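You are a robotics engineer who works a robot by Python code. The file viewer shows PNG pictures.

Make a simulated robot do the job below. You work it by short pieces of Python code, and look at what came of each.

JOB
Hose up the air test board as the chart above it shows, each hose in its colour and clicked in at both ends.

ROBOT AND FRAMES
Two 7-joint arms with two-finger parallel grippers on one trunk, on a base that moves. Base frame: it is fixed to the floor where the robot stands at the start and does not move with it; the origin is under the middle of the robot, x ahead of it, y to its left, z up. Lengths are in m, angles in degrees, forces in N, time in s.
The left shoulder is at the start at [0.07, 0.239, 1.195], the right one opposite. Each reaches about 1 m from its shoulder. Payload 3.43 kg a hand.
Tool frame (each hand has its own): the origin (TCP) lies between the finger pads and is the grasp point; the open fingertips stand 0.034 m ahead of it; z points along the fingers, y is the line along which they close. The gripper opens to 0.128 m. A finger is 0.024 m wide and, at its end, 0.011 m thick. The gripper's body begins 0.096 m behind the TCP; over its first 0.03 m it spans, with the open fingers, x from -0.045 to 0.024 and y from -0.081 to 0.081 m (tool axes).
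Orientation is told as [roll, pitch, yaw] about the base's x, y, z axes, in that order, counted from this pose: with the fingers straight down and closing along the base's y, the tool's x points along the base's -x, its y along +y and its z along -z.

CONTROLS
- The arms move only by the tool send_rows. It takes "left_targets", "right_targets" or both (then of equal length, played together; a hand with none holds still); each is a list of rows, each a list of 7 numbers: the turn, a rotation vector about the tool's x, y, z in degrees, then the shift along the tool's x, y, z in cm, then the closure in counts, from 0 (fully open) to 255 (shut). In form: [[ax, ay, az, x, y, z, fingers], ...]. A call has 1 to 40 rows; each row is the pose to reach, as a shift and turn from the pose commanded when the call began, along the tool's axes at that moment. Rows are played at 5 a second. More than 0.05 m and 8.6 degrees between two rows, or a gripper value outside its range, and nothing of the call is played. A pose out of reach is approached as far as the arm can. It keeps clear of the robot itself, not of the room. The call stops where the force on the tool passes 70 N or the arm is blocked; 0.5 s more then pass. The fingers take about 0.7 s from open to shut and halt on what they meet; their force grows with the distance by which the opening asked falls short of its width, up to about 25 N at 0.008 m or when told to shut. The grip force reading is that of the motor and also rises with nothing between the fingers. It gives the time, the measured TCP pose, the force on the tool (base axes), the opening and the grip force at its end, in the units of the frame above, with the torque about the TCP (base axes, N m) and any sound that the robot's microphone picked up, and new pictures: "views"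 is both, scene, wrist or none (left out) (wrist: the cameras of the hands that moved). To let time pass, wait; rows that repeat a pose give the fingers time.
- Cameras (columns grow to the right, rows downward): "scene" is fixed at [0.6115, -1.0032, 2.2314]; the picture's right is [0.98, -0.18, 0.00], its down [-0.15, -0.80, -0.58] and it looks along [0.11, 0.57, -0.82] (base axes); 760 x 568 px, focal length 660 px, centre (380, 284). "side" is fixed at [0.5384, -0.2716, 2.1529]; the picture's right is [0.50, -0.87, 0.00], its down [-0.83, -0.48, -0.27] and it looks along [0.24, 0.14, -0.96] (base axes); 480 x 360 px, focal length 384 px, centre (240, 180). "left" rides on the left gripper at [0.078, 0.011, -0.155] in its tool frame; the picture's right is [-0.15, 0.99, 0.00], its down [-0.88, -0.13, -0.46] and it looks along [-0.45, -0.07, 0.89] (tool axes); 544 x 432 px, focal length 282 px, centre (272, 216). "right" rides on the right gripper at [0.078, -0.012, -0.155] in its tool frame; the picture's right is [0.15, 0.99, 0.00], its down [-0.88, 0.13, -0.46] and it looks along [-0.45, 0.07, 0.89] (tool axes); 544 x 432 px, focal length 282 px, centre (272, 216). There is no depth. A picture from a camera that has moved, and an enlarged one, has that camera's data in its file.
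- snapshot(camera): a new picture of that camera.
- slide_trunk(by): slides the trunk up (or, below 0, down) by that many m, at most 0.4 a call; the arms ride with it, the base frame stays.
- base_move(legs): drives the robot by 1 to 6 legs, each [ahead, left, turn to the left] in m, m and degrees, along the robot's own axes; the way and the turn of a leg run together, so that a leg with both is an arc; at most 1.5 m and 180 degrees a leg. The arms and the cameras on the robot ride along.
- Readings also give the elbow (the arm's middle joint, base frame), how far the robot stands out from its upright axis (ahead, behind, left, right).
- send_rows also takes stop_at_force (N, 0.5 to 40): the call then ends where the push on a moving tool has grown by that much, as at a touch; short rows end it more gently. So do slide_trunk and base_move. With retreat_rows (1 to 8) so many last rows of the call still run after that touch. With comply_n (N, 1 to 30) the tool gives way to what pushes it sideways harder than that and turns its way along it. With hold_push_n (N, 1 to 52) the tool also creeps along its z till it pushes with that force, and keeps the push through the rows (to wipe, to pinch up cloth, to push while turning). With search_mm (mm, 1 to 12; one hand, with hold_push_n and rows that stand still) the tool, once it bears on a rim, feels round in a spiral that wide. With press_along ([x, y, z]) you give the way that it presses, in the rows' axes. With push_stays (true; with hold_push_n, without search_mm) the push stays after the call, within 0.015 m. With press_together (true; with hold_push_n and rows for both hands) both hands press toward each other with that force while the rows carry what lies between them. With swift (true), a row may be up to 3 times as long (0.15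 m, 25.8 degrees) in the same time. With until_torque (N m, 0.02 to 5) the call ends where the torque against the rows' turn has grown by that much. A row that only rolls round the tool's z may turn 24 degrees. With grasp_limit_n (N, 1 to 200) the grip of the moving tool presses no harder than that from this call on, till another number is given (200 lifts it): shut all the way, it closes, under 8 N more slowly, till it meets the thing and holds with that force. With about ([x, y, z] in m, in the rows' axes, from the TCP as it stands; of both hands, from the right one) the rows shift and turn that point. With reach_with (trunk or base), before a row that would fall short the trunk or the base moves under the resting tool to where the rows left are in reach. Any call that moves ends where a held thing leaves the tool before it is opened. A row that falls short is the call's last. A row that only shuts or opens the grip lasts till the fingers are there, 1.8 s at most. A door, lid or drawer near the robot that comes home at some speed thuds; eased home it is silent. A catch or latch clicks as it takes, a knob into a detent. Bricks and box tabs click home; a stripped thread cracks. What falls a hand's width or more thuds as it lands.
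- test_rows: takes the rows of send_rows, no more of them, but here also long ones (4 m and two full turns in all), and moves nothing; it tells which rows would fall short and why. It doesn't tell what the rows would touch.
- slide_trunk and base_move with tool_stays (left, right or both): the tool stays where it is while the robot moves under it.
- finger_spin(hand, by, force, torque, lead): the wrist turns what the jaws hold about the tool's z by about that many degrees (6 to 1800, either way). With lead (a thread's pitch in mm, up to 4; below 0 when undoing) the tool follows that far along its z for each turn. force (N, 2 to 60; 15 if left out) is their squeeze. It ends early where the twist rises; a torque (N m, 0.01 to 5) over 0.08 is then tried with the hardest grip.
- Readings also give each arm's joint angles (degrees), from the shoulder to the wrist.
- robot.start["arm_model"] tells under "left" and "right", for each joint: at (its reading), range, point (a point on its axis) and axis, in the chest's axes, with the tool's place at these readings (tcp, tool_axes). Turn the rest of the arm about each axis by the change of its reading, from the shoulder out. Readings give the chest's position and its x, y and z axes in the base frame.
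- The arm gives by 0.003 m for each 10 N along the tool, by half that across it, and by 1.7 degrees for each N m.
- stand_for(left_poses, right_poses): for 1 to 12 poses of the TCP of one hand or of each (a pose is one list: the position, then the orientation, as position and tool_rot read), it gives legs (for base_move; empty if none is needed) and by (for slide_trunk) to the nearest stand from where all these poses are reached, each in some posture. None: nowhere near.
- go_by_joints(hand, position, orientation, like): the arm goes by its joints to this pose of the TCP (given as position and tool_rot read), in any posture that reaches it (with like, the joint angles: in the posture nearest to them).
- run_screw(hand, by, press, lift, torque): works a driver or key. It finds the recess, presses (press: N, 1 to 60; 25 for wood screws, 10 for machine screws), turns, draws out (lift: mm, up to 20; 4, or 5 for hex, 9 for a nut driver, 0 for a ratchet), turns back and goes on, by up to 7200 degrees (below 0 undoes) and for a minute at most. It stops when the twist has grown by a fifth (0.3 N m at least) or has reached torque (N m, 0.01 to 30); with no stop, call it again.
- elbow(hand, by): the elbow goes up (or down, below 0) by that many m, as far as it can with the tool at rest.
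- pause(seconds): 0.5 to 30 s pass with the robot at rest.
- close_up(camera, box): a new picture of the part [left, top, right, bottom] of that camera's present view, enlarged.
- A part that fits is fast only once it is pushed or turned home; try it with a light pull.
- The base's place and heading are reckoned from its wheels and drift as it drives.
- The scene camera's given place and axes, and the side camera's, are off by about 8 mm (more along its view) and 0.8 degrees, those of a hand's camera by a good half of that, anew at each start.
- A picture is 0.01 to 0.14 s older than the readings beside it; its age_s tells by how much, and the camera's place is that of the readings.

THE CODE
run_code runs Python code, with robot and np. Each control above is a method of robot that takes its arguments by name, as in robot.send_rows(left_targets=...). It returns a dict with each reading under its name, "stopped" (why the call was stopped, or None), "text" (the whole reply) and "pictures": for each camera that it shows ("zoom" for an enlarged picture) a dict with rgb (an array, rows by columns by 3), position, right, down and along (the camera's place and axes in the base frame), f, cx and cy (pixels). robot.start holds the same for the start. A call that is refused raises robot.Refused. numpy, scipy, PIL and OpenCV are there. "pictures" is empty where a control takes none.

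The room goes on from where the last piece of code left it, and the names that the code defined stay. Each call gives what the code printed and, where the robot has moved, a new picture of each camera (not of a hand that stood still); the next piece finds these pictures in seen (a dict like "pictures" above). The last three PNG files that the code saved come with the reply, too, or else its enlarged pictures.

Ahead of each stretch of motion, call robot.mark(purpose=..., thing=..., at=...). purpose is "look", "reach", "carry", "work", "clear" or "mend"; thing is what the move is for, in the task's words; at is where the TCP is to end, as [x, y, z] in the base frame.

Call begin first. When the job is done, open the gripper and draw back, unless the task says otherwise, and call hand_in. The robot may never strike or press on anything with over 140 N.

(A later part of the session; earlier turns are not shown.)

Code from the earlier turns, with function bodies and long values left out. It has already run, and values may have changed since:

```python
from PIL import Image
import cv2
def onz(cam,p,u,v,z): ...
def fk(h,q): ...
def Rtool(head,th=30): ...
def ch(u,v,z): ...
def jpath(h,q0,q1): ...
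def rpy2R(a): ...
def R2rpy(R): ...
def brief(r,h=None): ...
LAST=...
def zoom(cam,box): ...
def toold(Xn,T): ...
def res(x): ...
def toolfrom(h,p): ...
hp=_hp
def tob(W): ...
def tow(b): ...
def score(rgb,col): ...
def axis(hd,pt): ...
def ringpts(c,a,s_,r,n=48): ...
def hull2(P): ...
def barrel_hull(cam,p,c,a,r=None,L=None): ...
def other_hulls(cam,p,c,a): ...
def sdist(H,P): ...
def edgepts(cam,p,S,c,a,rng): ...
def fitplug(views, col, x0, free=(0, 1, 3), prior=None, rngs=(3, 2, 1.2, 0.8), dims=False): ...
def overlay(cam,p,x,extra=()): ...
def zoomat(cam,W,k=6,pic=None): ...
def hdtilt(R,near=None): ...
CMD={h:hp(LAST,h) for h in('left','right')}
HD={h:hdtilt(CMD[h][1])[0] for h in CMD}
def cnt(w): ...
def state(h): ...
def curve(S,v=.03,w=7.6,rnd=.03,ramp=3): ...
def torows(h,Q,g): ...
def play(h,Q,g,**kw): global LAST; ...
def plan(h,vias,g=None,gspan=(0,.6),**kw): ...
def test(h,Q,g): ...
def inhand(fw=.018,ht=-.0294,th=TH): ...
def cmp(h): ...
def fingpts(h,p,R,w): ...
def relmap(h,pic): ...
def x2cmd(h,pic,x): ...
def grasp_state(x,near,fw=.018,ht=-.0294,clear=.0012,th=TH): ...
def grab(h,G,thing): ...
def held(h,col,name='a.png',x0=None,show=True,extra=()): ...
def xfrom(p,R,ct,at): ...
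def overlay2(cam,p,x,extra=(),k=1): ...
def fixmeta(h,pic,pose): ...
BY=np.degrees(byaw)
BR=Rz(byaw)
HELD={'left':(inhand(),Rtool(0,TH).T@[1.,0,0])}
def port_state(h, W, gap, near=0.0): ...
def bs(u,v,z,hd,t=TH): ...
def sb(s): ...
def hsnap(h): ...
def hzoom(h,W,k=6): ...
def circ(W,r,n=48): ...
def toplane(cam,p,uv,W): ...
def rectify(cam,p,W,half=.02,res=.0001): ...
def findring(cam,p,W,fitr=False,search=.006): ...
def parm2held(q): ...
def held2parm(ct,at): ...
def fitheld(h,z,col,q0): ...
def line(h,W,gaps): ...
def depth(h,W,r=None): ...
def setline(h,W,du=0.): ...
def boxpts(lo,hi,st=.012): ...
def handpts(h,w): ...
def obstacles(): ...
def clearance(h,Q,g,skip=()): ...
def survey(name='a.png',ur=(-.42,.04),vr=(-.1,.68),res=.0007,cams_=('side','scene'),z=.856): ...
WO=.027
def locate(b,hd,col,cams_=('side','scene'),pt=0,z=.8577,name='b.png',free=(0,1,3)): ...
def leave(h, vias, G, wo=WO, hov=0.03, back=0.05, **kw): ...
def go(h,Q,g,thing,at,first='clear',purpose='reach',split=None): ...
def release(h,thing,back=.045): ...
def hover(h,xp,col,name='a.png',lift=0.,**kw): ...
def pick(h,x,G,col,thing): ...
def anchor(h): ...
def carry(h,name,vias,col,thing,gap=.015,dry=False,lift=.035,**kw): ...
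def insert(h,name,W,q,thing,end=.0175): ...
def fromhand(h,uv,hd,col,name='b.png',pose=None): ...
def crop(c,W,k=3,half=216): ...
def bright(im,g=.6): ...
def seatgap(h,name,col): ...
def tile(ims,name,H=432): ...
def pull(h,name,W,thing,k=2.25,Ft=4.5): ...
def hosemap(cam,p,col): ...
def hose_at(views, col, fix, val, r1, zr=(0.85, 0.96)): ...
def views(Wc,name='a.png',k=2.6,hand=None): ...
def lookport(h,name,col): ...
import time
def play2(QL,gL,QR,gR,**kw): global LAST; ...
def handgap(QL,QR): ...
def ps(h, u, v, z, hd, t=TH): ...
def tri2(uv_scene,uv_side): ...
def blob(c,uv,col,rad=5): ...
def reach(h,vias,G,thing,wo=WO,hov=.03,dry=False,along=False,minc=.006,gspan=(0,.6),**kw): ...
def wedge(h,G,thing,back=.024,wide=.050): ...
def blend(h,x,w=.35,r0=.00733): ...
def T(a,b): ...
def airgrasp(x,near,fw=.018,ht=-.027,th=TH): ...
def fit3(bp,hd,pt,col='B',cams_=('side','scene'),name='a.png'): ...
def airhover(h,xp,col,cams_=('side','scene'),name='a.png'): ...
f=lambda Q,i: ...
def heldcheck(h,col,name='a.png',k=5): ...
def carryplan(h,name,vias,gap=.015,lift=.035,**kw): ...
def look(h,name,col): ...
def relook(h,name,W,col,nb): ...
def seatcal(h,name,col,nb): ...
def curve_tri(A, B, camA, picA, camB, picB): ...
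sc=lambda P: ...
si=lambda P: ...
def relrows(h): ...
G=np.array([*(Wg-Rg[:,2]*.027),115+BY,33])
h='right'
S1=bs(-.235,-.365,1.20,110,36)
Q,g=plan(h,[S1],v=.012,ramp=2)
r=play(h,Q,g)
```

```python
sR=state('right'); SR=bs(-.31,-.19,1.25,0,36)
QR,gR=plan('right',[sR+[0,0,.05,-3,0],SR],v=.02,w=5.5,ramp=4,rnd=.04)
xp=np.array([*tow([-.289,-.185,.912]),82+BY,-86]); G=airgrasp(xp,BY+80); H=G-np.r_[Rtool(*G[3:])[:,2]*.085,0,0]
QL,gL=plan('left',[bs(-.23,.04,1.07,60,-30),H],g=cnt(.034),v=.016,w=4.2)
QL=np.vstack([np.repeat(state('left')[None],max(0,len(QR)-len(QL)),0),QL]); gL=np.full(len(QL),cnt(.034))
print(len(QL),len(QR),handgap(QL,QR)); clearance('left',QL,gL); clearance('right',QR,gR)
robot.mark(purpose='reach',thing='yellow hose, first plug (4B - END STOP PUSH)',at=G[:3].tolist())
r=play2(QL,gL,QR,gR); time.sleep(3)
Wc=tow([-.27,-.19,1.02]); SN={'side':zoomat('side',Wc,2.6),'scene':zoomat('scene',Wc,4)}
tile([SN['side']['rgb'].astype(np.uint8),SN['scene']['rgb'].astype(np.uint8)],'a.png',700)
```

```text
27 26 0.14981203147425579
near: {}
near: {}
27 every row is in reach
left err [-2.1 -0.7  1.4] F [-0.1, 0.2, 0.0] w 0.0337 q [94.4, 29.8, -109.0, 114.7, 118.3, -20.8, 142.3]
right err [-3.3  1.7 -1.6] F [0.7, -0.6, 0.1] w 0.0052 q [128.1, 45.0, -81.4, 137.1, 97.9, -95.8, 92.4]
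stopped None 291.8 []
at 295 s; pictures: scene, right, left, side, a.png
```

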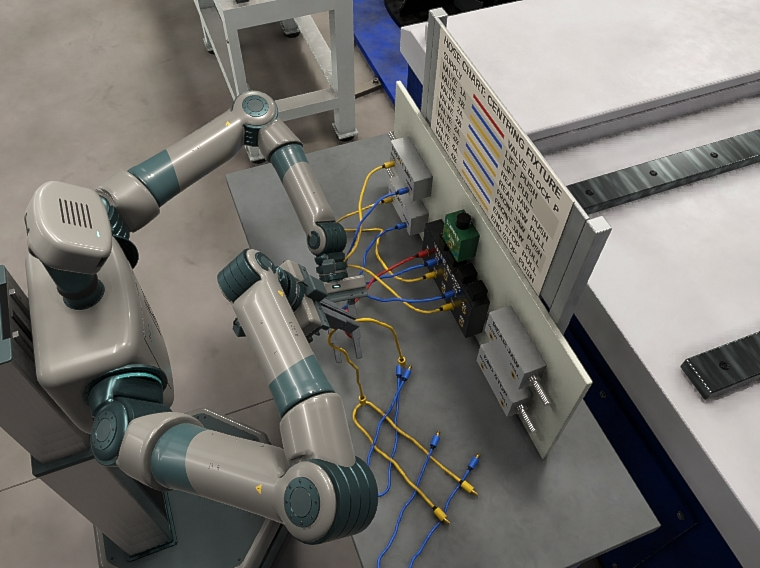

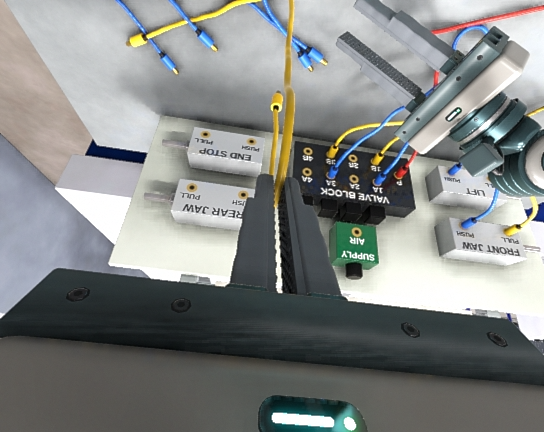

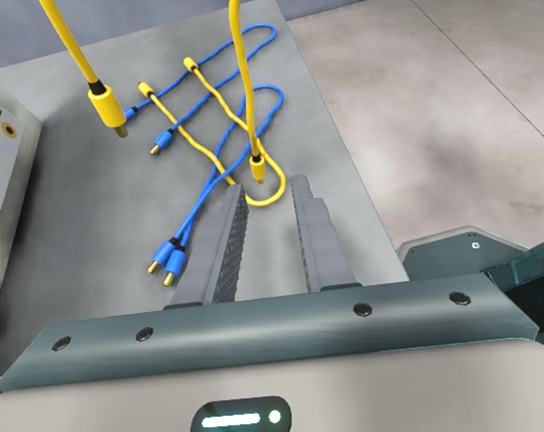

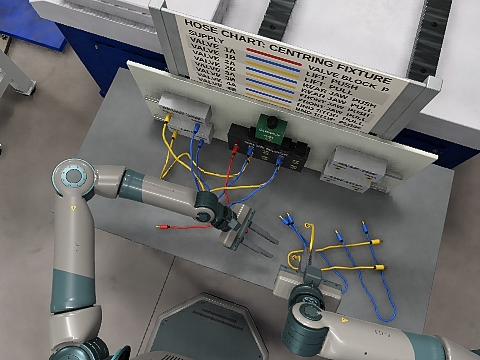

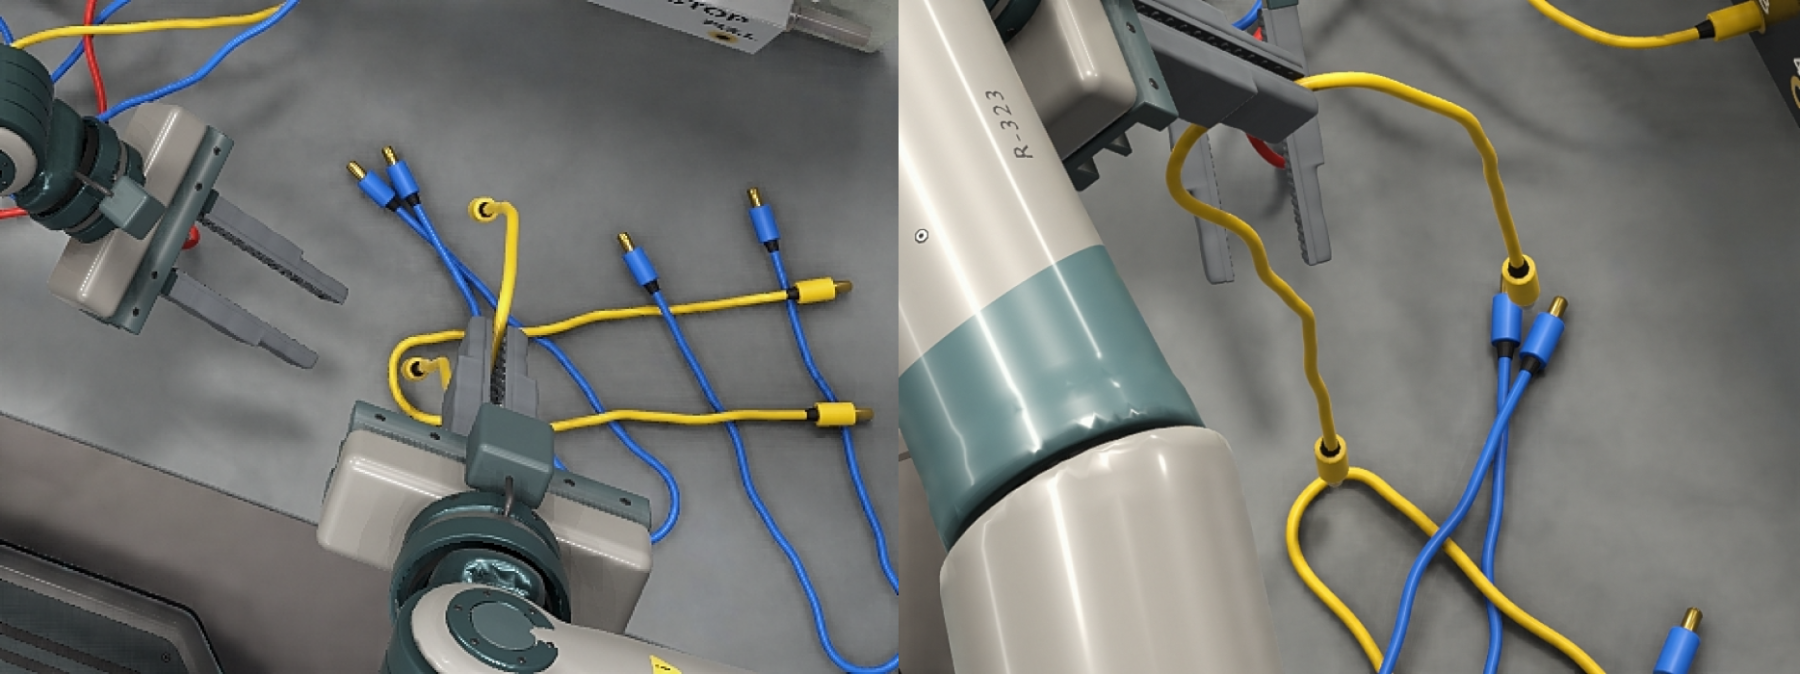

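```python
ks={c:SN[c]['rgb'].shape[0]/674 for c in SN}
a=T((1331,459),(415,369)); b=T((1520,279),(482,210)); print(a,b)
xs=fit3(b[0],30,-80,'Y',name='b.png'); xl=fit3(a[0],40,-85,'Y',name='b.png')
h='left'; x,x0,d=airhover(h,xl,'Y')
```

```text
(array([-0.2799, -0.1876,  0.8995]), 0.7) (array([-0.1886, -0.1875,  1.0128]), 0.2)
[-0.1882 -0.1885  1.0131] 10.0 -81.3 axis [ 0.15   0.026 -0.988] {'n': [78, 64], 'med': 0.0807478279925205}
[-0.2815 -0.187   0.904 ] 33.7 -86.8 axis [ 0.047  0.031 -0.998] {'n': [80, 62], 'med': 0.04559485559532369}
hand cam [-0.2788 -0.1889  0.9018] 32.8 -86.5 axis [ 0.052  0.033 -0.998] {'n': [61], 'med': 0.06243496330926891} diff [ 0.6 -2.6 -0.8] along ray 2.2 off [ 2.1  0.7 -1.4]
at 300 s; pictures: b.png, a.png
```

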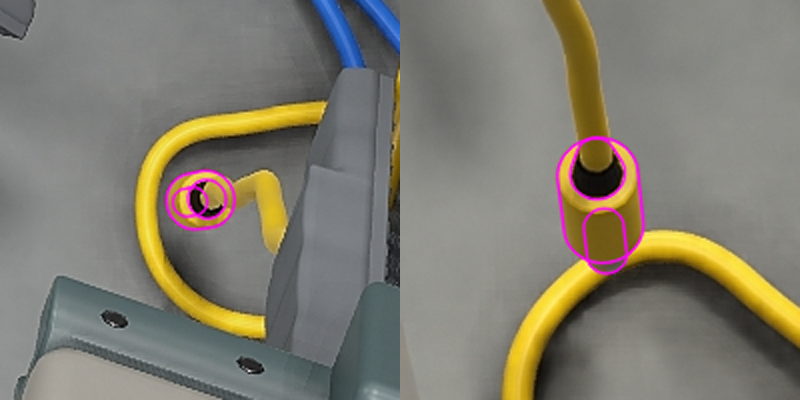

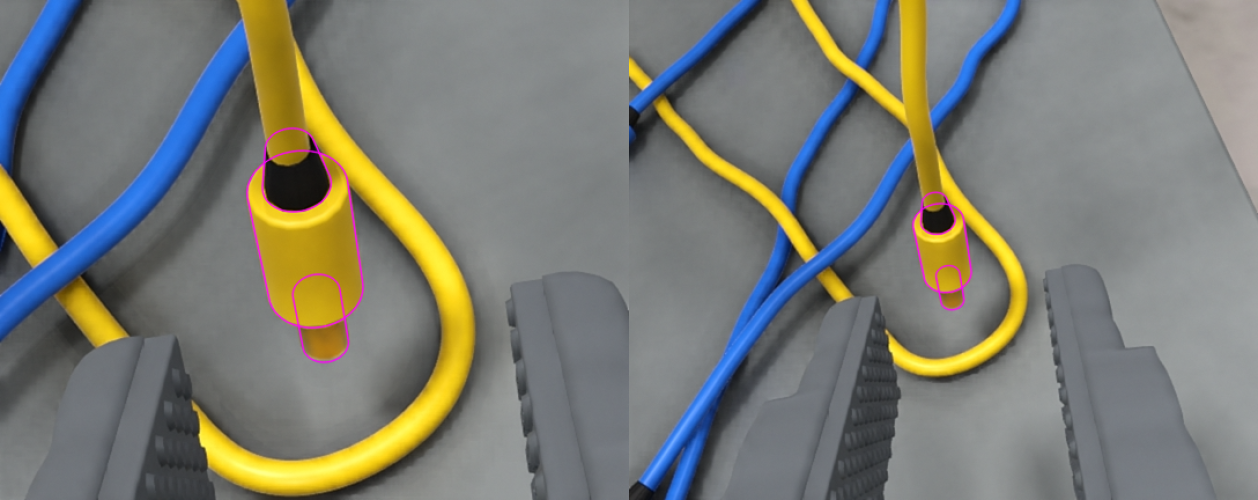

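```python
x[:3]-=d*.0008; ax_=axis(x[3],x[4]); xg=x.copy(); xg[3]=HD[h]; xg[4]=-90+np.degrees(np.arcsin(ax_@axis(HD[h],0))); G=airgrasp(xg,HD[h]); print(sb(G))
Q,g=plan(h,[G-np.r_[Rtool(*G[3:])[:,2]*.04,0,0],G],v=.02,ramp=2); Q=np.vstack([Q,G,G]); g=np.r_[g,g[-1],255]
robot.mark(purpose='reach',thing='yellow hose, first plug (4B - END STOP PUSH)',at=G[:3].tolist()); r=play(h,Q,g)
def measure_held(h,x,G,col):
    Rg=Rtool(*G[3:]); q0=held2parm((x[:3]-G[:3])@Rg,axis(x[3],x[4])@Rg); q0[3]=0; q0[1]=0
    z=hzoom(h,x[:3]+axis(x[3],x[4])*.005); q,i=fitheld(h,z,col,q0); print('planned',(q0[:3]*1000).round(2),q0[3:].round(1),'held',(q[:3]*1000).round(2),q[3:].round(1),i)
    q[3]=0; HELD[h]=parm2held(q); Image.fromarray(overlay2(h,z,xfrom(*CMD[h],*HELD[h]))).save('b.png'); return q
q=measure_held(h,xg,G,'Y')
```

```text
[ -0.2751  -0.1624   0.9215  82.     -57.6929]
t 303.0 stopped None err mm [-0.6 -0.9  2.5] deg [ 0.2 -0.3 -0. ] F(board) [-0.3  0.1  0.3] w 0.0134 gf 24.4 q [89.2, 19.2, -112.1, 107.0, 114.0, -13.5, 144.0] ["left joints allow a turn about the tool's z of: [320.0, -70.0]"]
planned [ 18.   0. -27.] [ 0. -0.] held [ 18.74   0.69 -26.08] [ 2.6 11.1] {'n': 40, 'med': 0.96}
at 303 s; pictures: scene, left, side, b.png
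```

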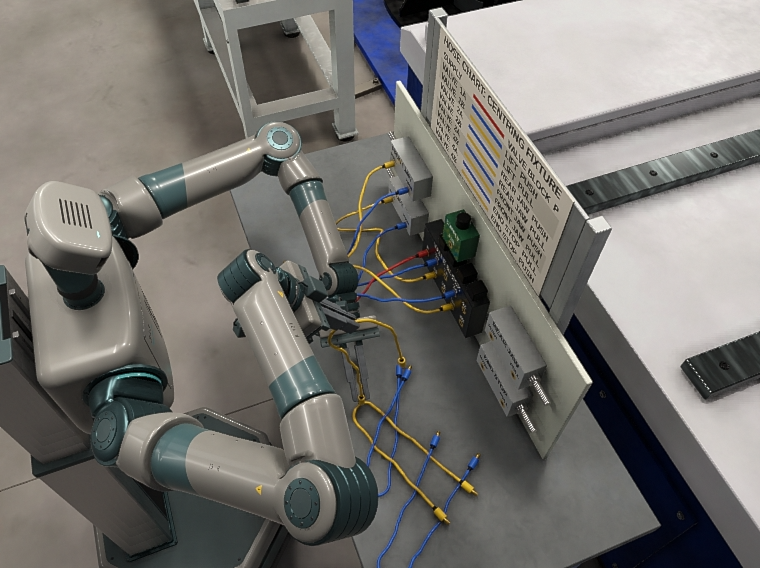

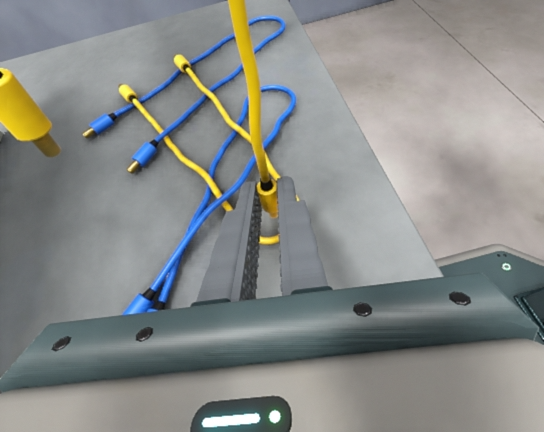

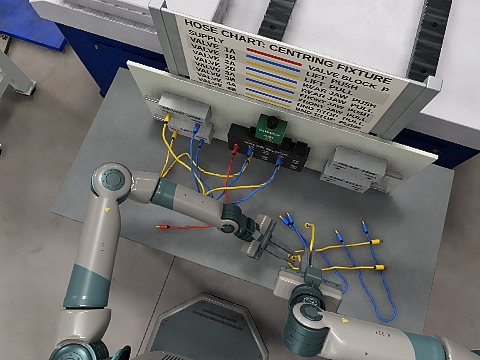

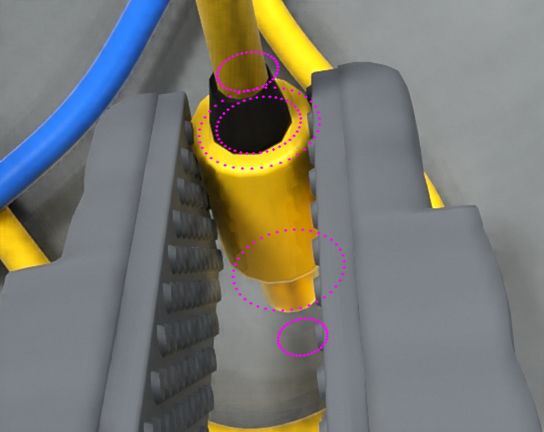

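```python
z=hzoom(h,xg[:3]+axis(xg[3],xg[4])*.005); ims=[]
for fw_,ht_ in((.017,-.028),(.0163,-.0287)):
    q,i=fitheld(h,z,'Y',np.array([fw_,0,ht_,0,0])); print((q[:3]*1000).round(2),q[3:].round(1),i); ims.append(overlay2(h,z,xfrom(*CMD[h],*parm2held(q))))
tile(ims,'b.png',600)
```

```text
[ 16.98  -0.31 -28.  ] [-0.8 -1.2] {'n': 49, 'med': 0.51}
[ 16.88  -0.3  -27.92] [-0.8 -1.2] {'n': 49, 'med': 0.51}
at 303 s; pictures: b.png
```

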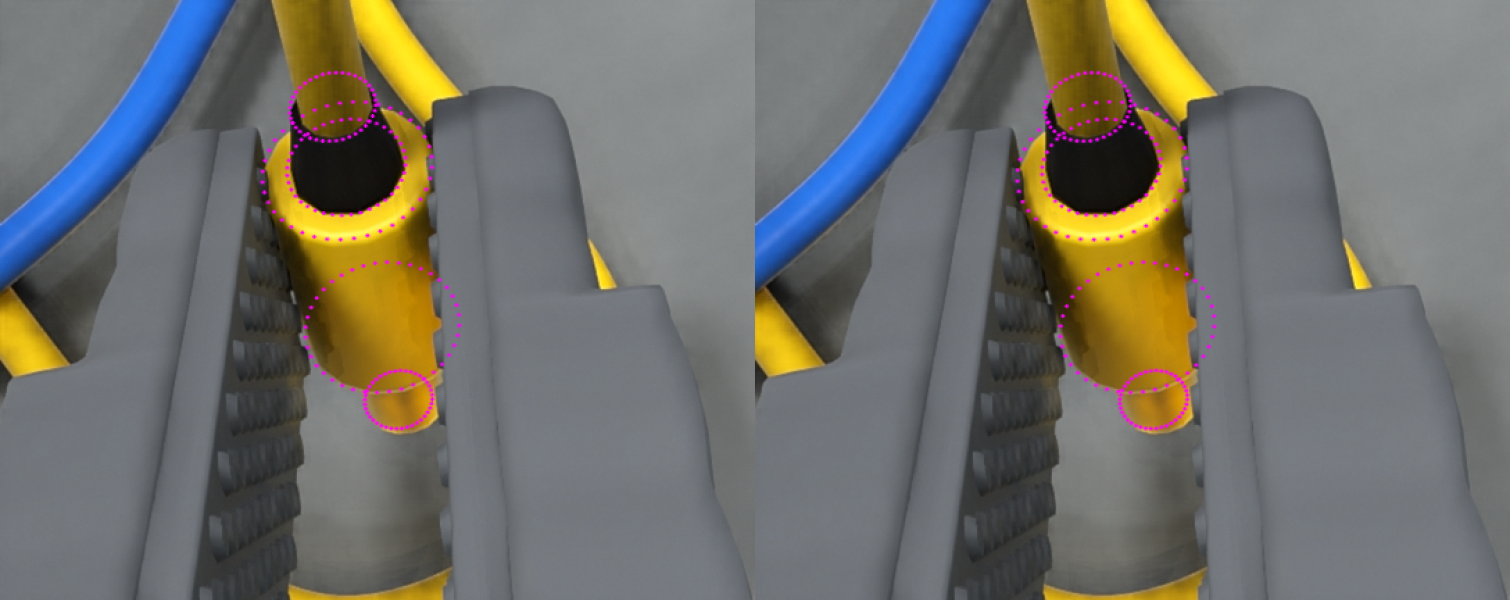

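```python
q[3]=0; q[1]=-.0001; q[4]=-.7; HELD['left']=parm2held(q)
anchor('left'); anchor('right'); sL=state('left')
QL,gL=plan('left',[sL+[0,0,.03,0,0]+np.r_[BR[:,1]*.02,0,0],bs(-.26,-.035,.995,52,-27),bs(-.255,-.005,1.015,8,20)],v=.022,w=7,ramp=3)
QR,gR=plan('right',[bs(-.25,-.22,1.19,2,33),bs(-.215,-.235,1.115,3,28),bs(-.285,-.24,.995,4,17),bs(-.362,-.245,.917,5,6)],v=.02,w=5,ramp=4,rnd=.035)
QR=np.vstack([state('right'),state('right'),QR]); gR=np.r_[gR[0],gR[0],gR]
print(handgap(QL,QR)); clearance('left',QL,gL)
robot.mark(purpose='carry',thing='yellow hose: lay its second plug on the bench',at=QR[-1,:3].tolist())
r=play2(QL,gL,QR,gR)
```

```text
0.07854681187955262
near: {}
27 every row is in reach
left err [-1.1  0.1 -3. ] F [-0.2, -0.2, -0.4] w 0.0134 q [119.0, 10.5, -114.8, 120.6, 87.0, -68.2, 116.4]
right err [0.6 1.8 1.3] F [-0.4, -0.5, -0.2] w 0.0052 q [92.0, 55.1, -102.5, 143.4, 75.1, -82.1, 84.9]
stopped None 309.2 []
at 309 s; pictures: scene, right, left, side
```

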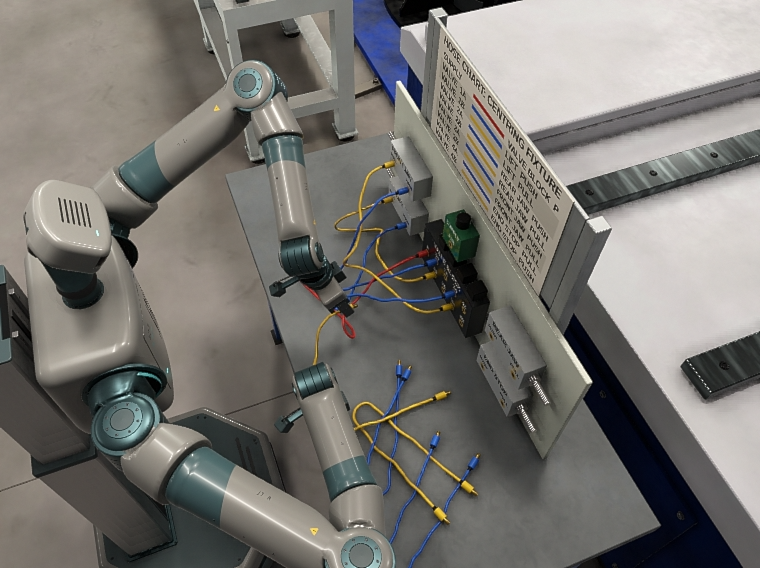

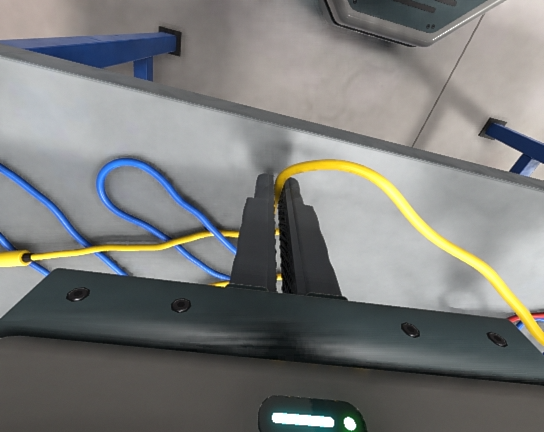

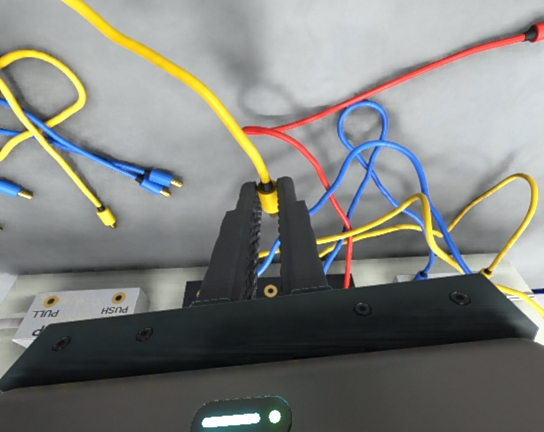

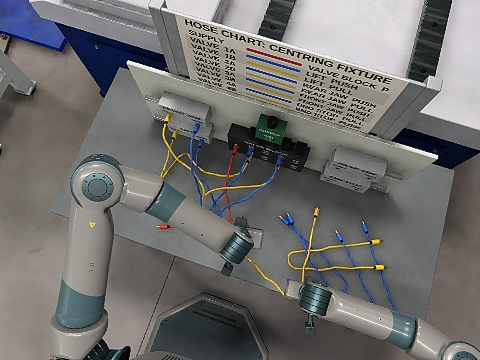

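```python
h='right'
pic=robot.snapshot(camera='side')['pictures']['side']; b=tob(onz('side',pic,316,212,.858))
xp=locate(b[:2],2,'Y'); xp[:3]+=BR@np.array([.02,.02,0]); xp[3]-=5; G=grasp_state(xp,BY); print(sb(G))
sR=state(h); Q0=np.array([sR,sR+[0,0,.004,0,0],sR+[0,0,.016,0,0]])
Q=np.vstack([Q0,curve([Q0[-1],sR+[0,0,.05,0,0]+np.r_[BR[:,0]*.01,0,0],G+np.r_[-BR[:,0]*.04,0,0]+[0,0,.075,0,-4],G+[0,0,.032,0,0]],v=.027,ramp=2)]); g=np.full(len(Q),cnt(WO))
clearance(h,np.vstack([Q,G]),np.r_[g,g[-1]]); print(handgap(state('left')[None],np.vstack([Q,G]))); t=test(h,np.vstack([Q,G]),np.r_[g,g[-1]]); assert 'every row' in t
robot.mark(purpose='reach',thing='yellow hose, second plug (4B - END STOP PUSH)',at=G[:3].tolist()); r=play(h,Q,g)
```

```text
plug [-0.1023 -0.2243  0.8577] 2.3 0.0 {'n': [68, 68], 'med': 0.23228001635162143}
[-0.1003 -0.2034  0.8871 -2.7362 30.    ]
near: {}
0.0630909025566116
18 rows: every row is in reach
t 313.3 stopped None err mm [2.4 1.3 1.1] deg [ 0.1 -0.3 -0.2] F(board) [-0.2  0.2  0. ] w 0.0276 gf 0.0 q [89.8, 40.8, -101.1, 111.8, 55.0, -73.1, 81.8] ["right joints allow a turn about the tool's z of: [180.0, -270.0]"]
at 313 s; pictures: scene, right, side, b.png
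```

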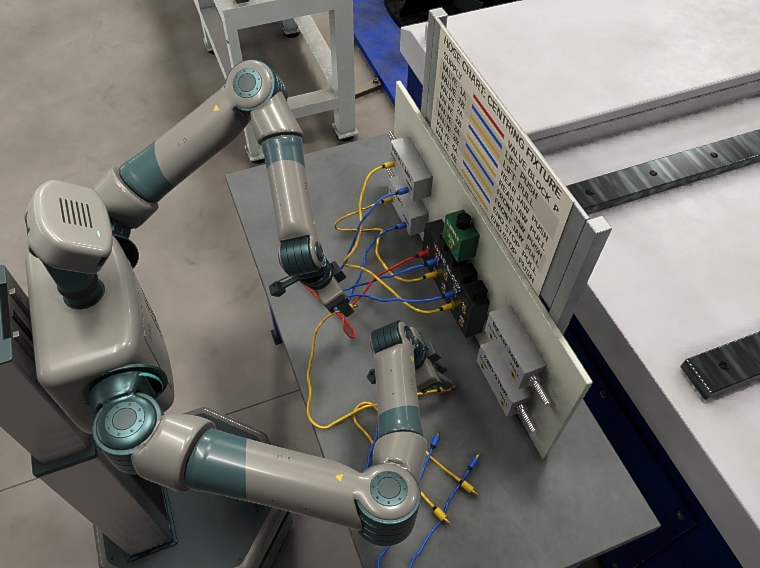

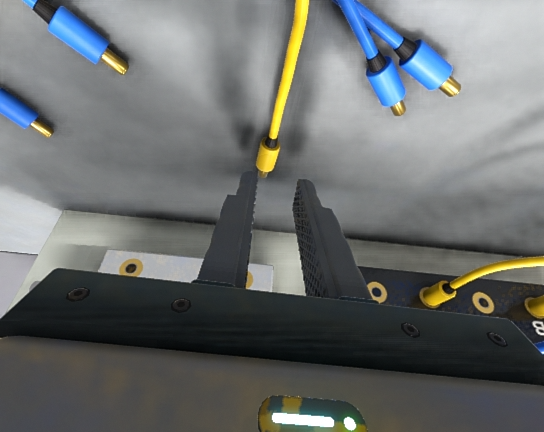

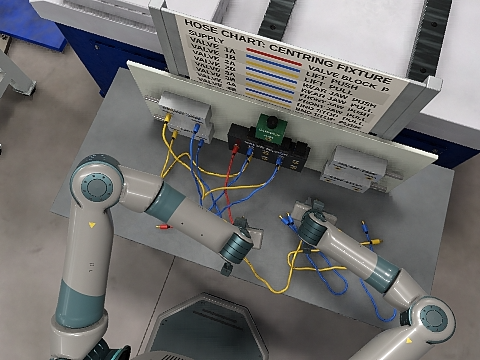

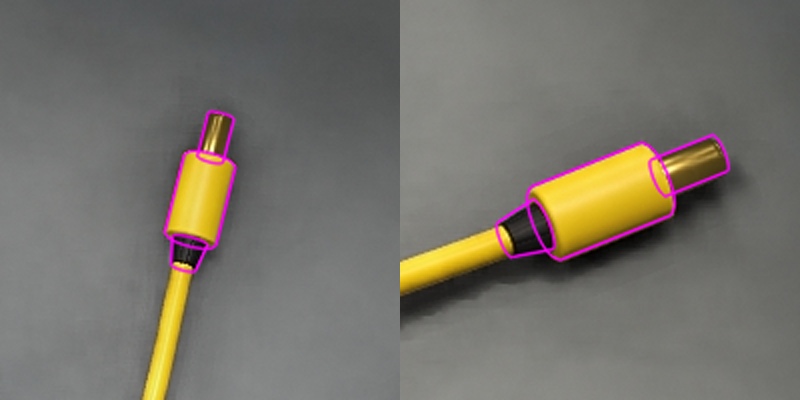

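```python
xp=fromhand(h,(267,158),-4,'Y',pose=CMD[h]); x,G=hover(h,xp,'Y')
```

```text
plug [-0.0872 -0.2128  0.858 ] -6.4 -3.2 r 7.38 {'n': [67], 'med': 0.018872194139555373}
plug [-0.0865 -0.2128  0.8572] -6.4 -3.0 r 7.41 {'n': [67], 'med': 0.017151532391216313} move [ -2.5  -7.5 -31.6] [-3.7 -3. ]
at 313 s; pictures: b.png, a.png
```

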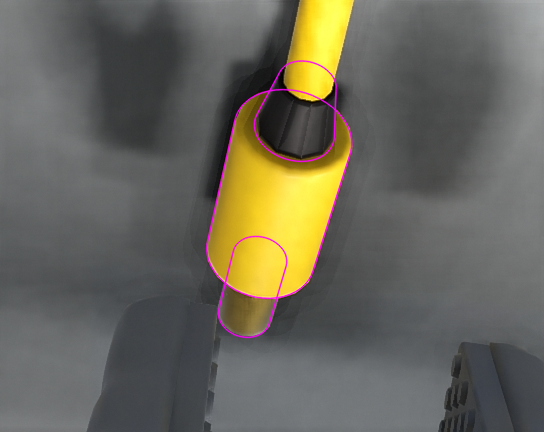

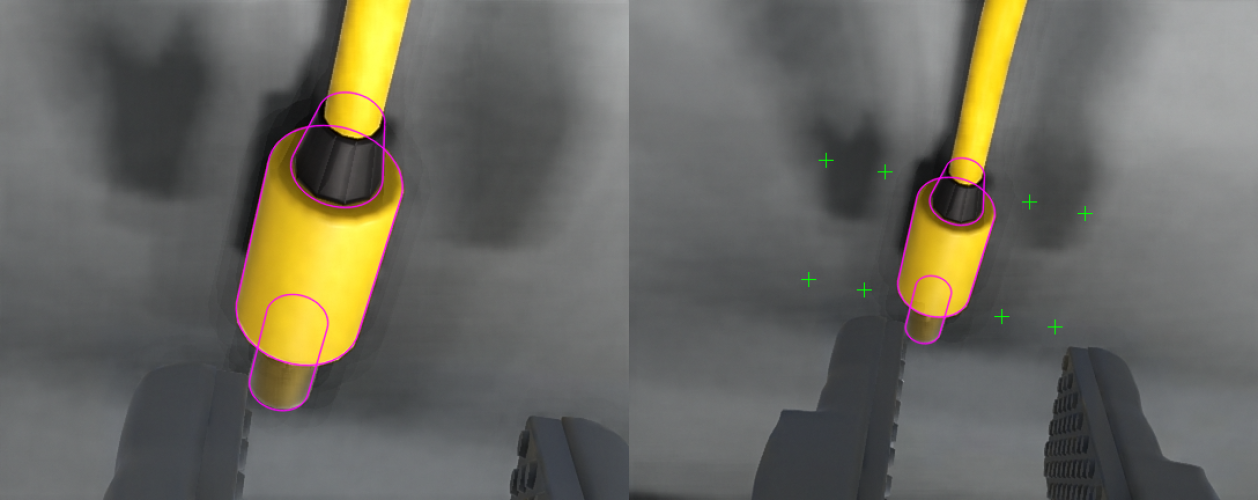

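```python
x[4]+=1.8; G=grasp_state(x,HD[h])
q=pick(h,x,G,'Y','yellow hose, second plug (4B - END STOP PUSH)')
assert .0128<LAST['right_width']<.0142 and abs(q[4])<4
W,q,z=carry(h,'EPUSH',[ps(h,-.095,-.218,.925,-3)],'Y','yellow hose to END STOP PUSH',gap=.010,v=.02)
```

```text
t 315.2 stopped None err mm [2.6 0.8 1.3] deg [-0.1 -0.4 -0.3] F(board) [-0.3  0.2 -0.5] w 0.0138 gf 24.7 q [87.6, 40.3, -102.6, 110.7, 53.0, -73.2, 85.9] ["right joints allow a turn about the tool's z of: [170.0, -280.0]"]
planned [ 18.    0.  -29.4] [-0. -0.] held [ 17.69   0.09 -29.79] [ 0.7 -1.3] {'n': 49, 'med': 0.35}
near: {'cyl-10.9': (0.0244, 8)}
9 rows: every row is in reach
t 317.5 stopped None err mm [-1.5  0.1 -0.1] deg [ 0.  -0.1  0.1] F(board) [0.1 0.6 0.3] w 0.0138 gf 25.3 q [92.1, 42.0, -98.7, 105.8, 59.5, -70.1, 71.0] ["right joints allow a turn about the tool's z of: [110.0, -260.0]"]
held [ 17.66   0.14 -29.84] [ 0.8 -1.5] {'n': 49, 'med': 0.36}
ports [('2B', 82), ('4A', 109), ('4B', 114), ('EPUSH', 63), ('EPULL', 114)]
board offset mm [ 1.69 -1.25  0.29] prior [ 2.9 -1.   0.1] rot deg [-0.09  0.21 -0.07] res 1.3
at 317 s; pictures: scene, right, side, b.png, a.png
```

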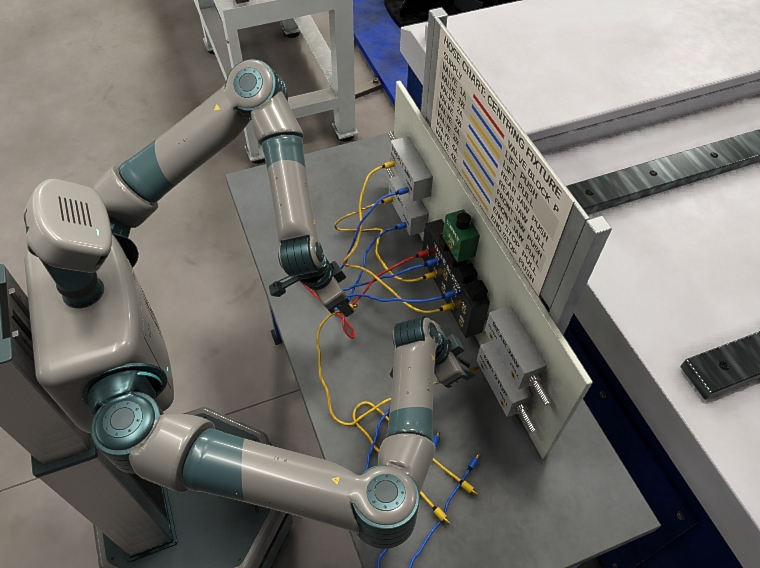

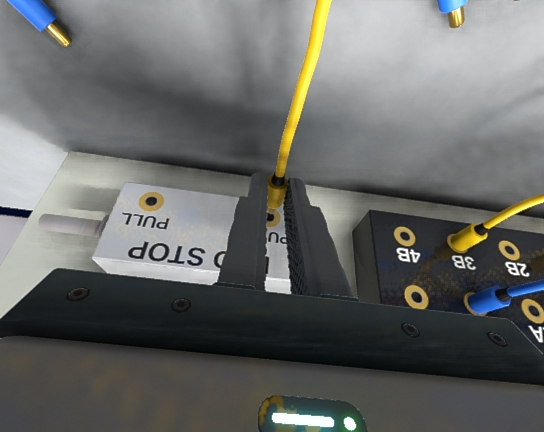

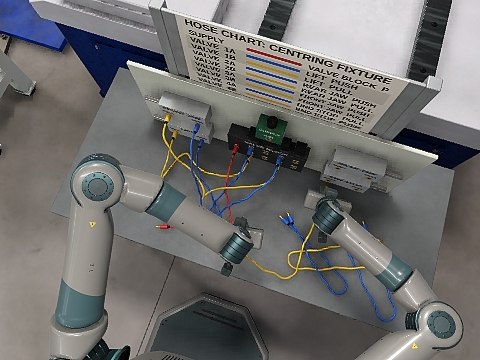

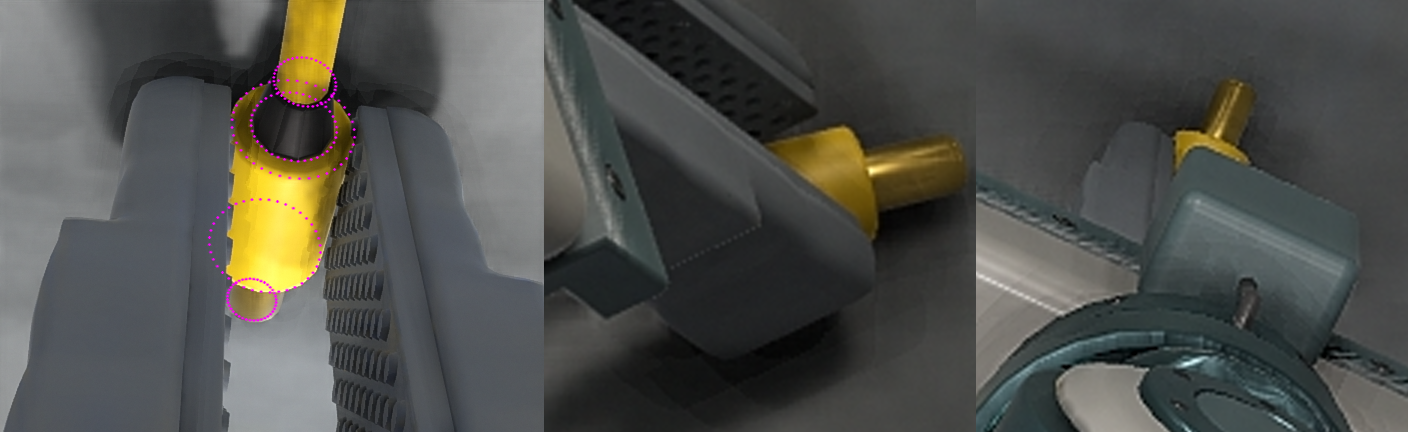

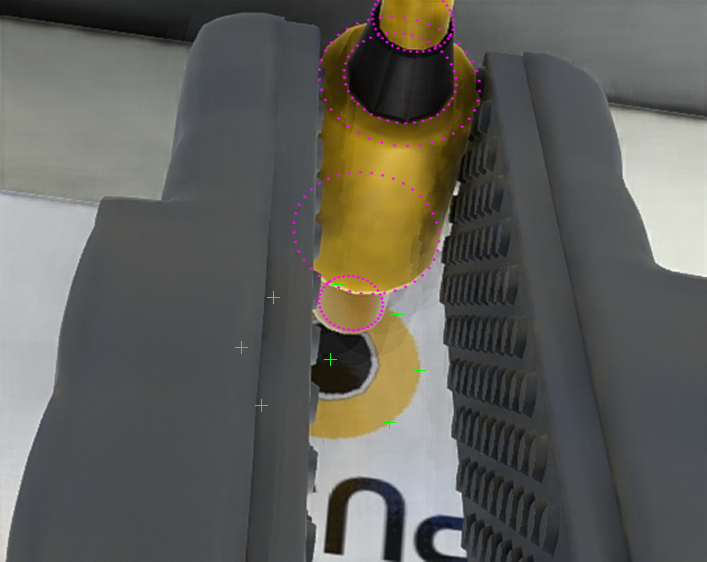

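```python
def insert2(h,name,W,q,thing,end=.017,gaps=(.007,.003)):
    q=q.copy(); q[3]=0; HELD[h]=parm2held(q); du=((hp(LAST,h)[0]-CMD[h][0])@BR)[0]
    Q=line(h,W,[*gaps,0,-.003,-.006,-.009,-.0115,-.0135,-.015,-.0163,-end,-end])
    robot.mark(purpose='work',thing=thing,at=Q[-4,:3].tolist())
    r=play(h,Q,np.full(len(Q),255),stop_at_force=21); d=depth(h,W); print('tip rel. port',d)
    if r['stopped']: setline(h,W,du)
    if 'heard' in r['text'] and d[0]>9 and not r['stopped']: return pull(h,name,W,thing)
    return False
ok=insert2(h,'EPUSH',W,q,'yellow hose into END STOP PUSH'); print(ok)
```

```text
t 320.0 stopped None err mm [-4.7 -0.4  0.5] deg [-0.3  0.5  0.1] F(board) [-12.5  -1.    1.8] w 0.0138 gf 25.0 q [92.5, 40.0, -99.1, 100.4, 61.5, -68.4, 67.7] ["right joints allow a turn about the tool's z of: [190.0, -250.0]", 'heard: snap']
tip rel. port [12.01 -0.41  0.16]
t 321.0 stopped None err mm [2.6 1.  0.9] deg [ 0.  -0.6  0.1] F(board) [3.3 1.  1.3] w 0.0138 gf 24.7 q [92.3, 40.7, -99.1, 101.8, 59.8, -68.3, 68.9] ["right joints allow a turn about the tool's z of: [190.0, -260.0]"]
pull 3.3 N (mean [2.47, 0.74, 1.9]), moved 0.29 mm -> HOLDS
True
at 321 s; pictures: scene, right, side, b.png
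```

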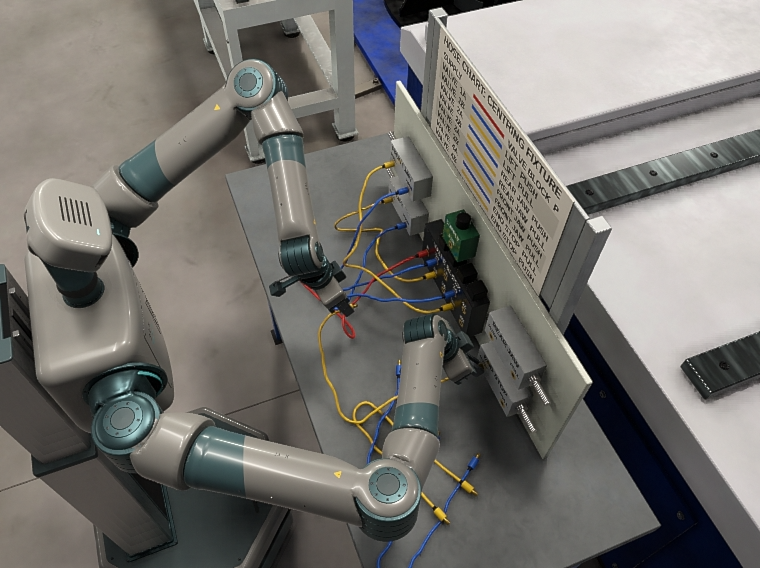

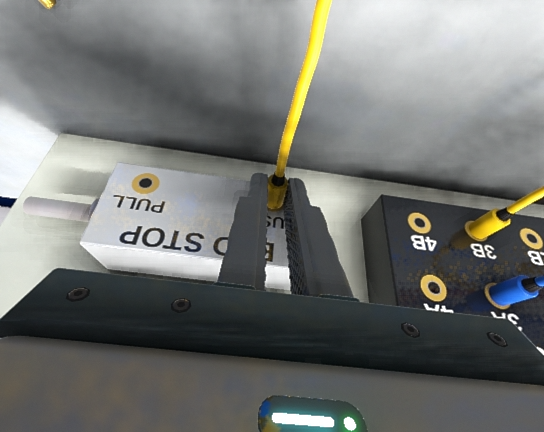

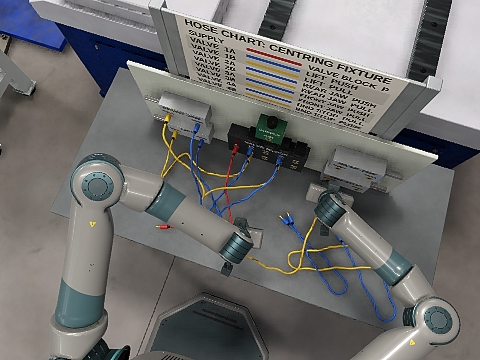

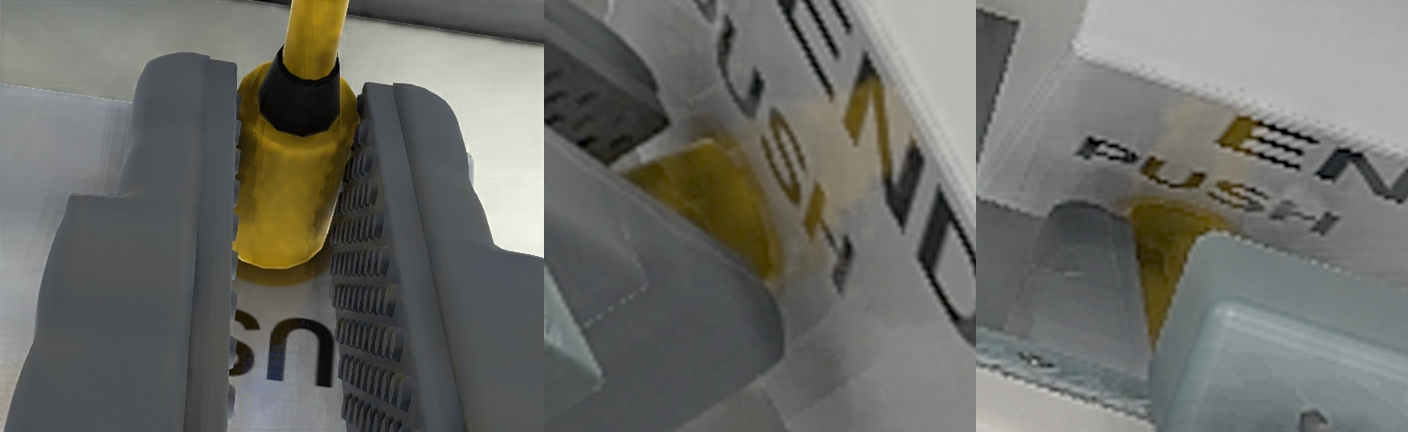

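```python
a=zoomat('side',tow([-.17,-.15,.857]),6)['rgb'].astype(np.uint8); Image.fromarray(cv2.resize(a,None,fx=2.6,fy=2.6,interpolation=cv2.INTER_CUBIC)).save('a.png')
pic=robot.snapshot(camera='side')['pictures']['side']
ba=tob(onz('side',pic,284,219,.858)); bb=tob(onz('side',pic,291,218,.858)); print(ba,bb)
xa=locate(ba[:2],62,'B',cams_=('side',)); xb=locate(bb[:2],42,'B',cams_=('side',),name='c.png')
```

```text
[-0.1601 -0.1252  0.858 ] [-0.1491 -0.1467  0.858 ]
plug [-0.1642 -0.1276  0.8577] 64.1 0.0 {'n': [52], 'med': 0.17581429160112264}
plug [-0.1536 -0.1464  0.8577] 44.0 0.0 {'n': [65], 'med': 0.13097320662691592}
at 321 s; pictures: a.png, b.png, c.png
```

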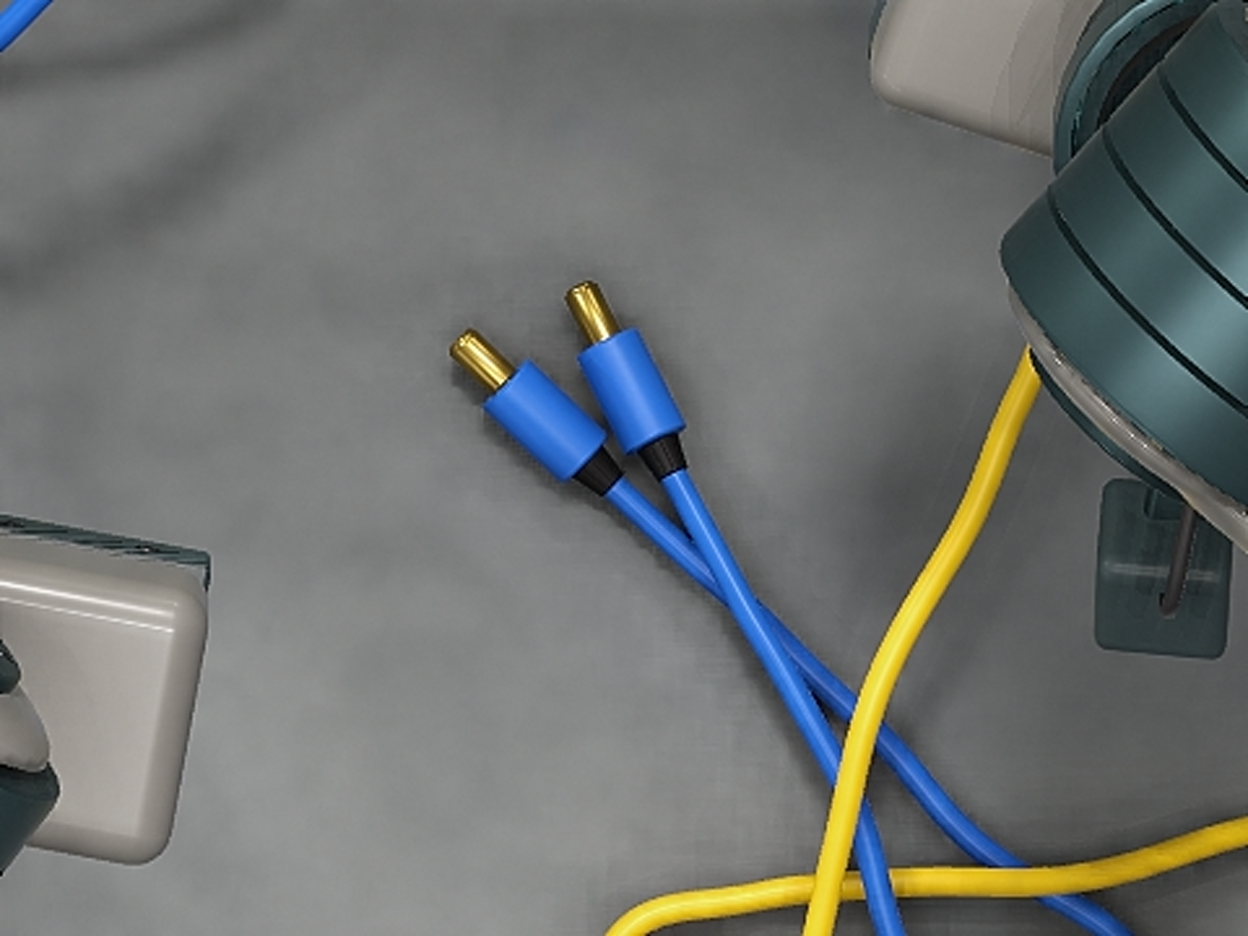

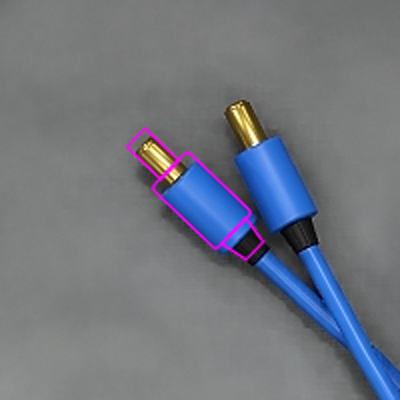

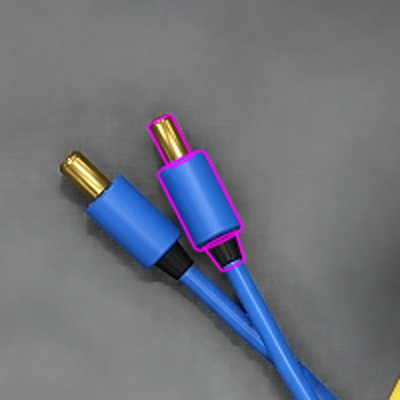

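```python
h='right'; G=grasp_state(xb,BY); a_=np.r_[axis(G[3],0),0,0]; G0=G+a_*.022
Q0,u_=relrows(h); CMD[h]=(CMD[h][0]-BR[:,0]*.0015,CMD[h][1])
Q=np.vstack([Q0,curve([Q0[-1],u_,G0+[0,0,.085,-8,0],G0+[0,0,.03,0,0]],v=.025,ramp=2)]); g=np.full(len(Q),cnt(.019)); g[:6]=cnt(WO)
clearance(h,np.vstack([Q[3:],G0,G]),np.r_[g[3:],g[-1],g[-1]]); print(handgap(state('left')[None],np.vstack([Q,G0,G]))); t=test(h,np.vstack([Q,G]),np.r_[g,g[-1]]); assert 'every row' in t
robot.mark(purpose='reach',thing='blue hose, first plug (4A - END STOP PULL)',at=G[:3].tolist()); r=play(h,Q,g)
x,G=hover(h,xb,'B')
```

```text
near: {'cyl-10.9': (0.0197, 0), 'plugEPUSH': (0.0159, 0)}
0.0563267721826159
15 rows: every row is in reach
t 324.3 stopped None err mm [-3.8 -1.8  1.1] deg [ 0.   0.1 -0.1] F(board) [-0.3  0.3  0. ] w 0.0188 gf 0.2 q [91.0, 45.7, -102.4, 116.3, 68.8, -53.1, 34.0] ["right joints allow a turn about the tool's z of: [150.0, -230.0]"]
plug [-0.1505 -0.1464  0.8572] 43.7 -3.0 r 7.41 {'n': [68], 'med': 0.022572715279844512} move [-11.6 -14.1 -29.6] [-0.3 -3. ]
at 324 s; pictures: scene, right, side, a.png
```

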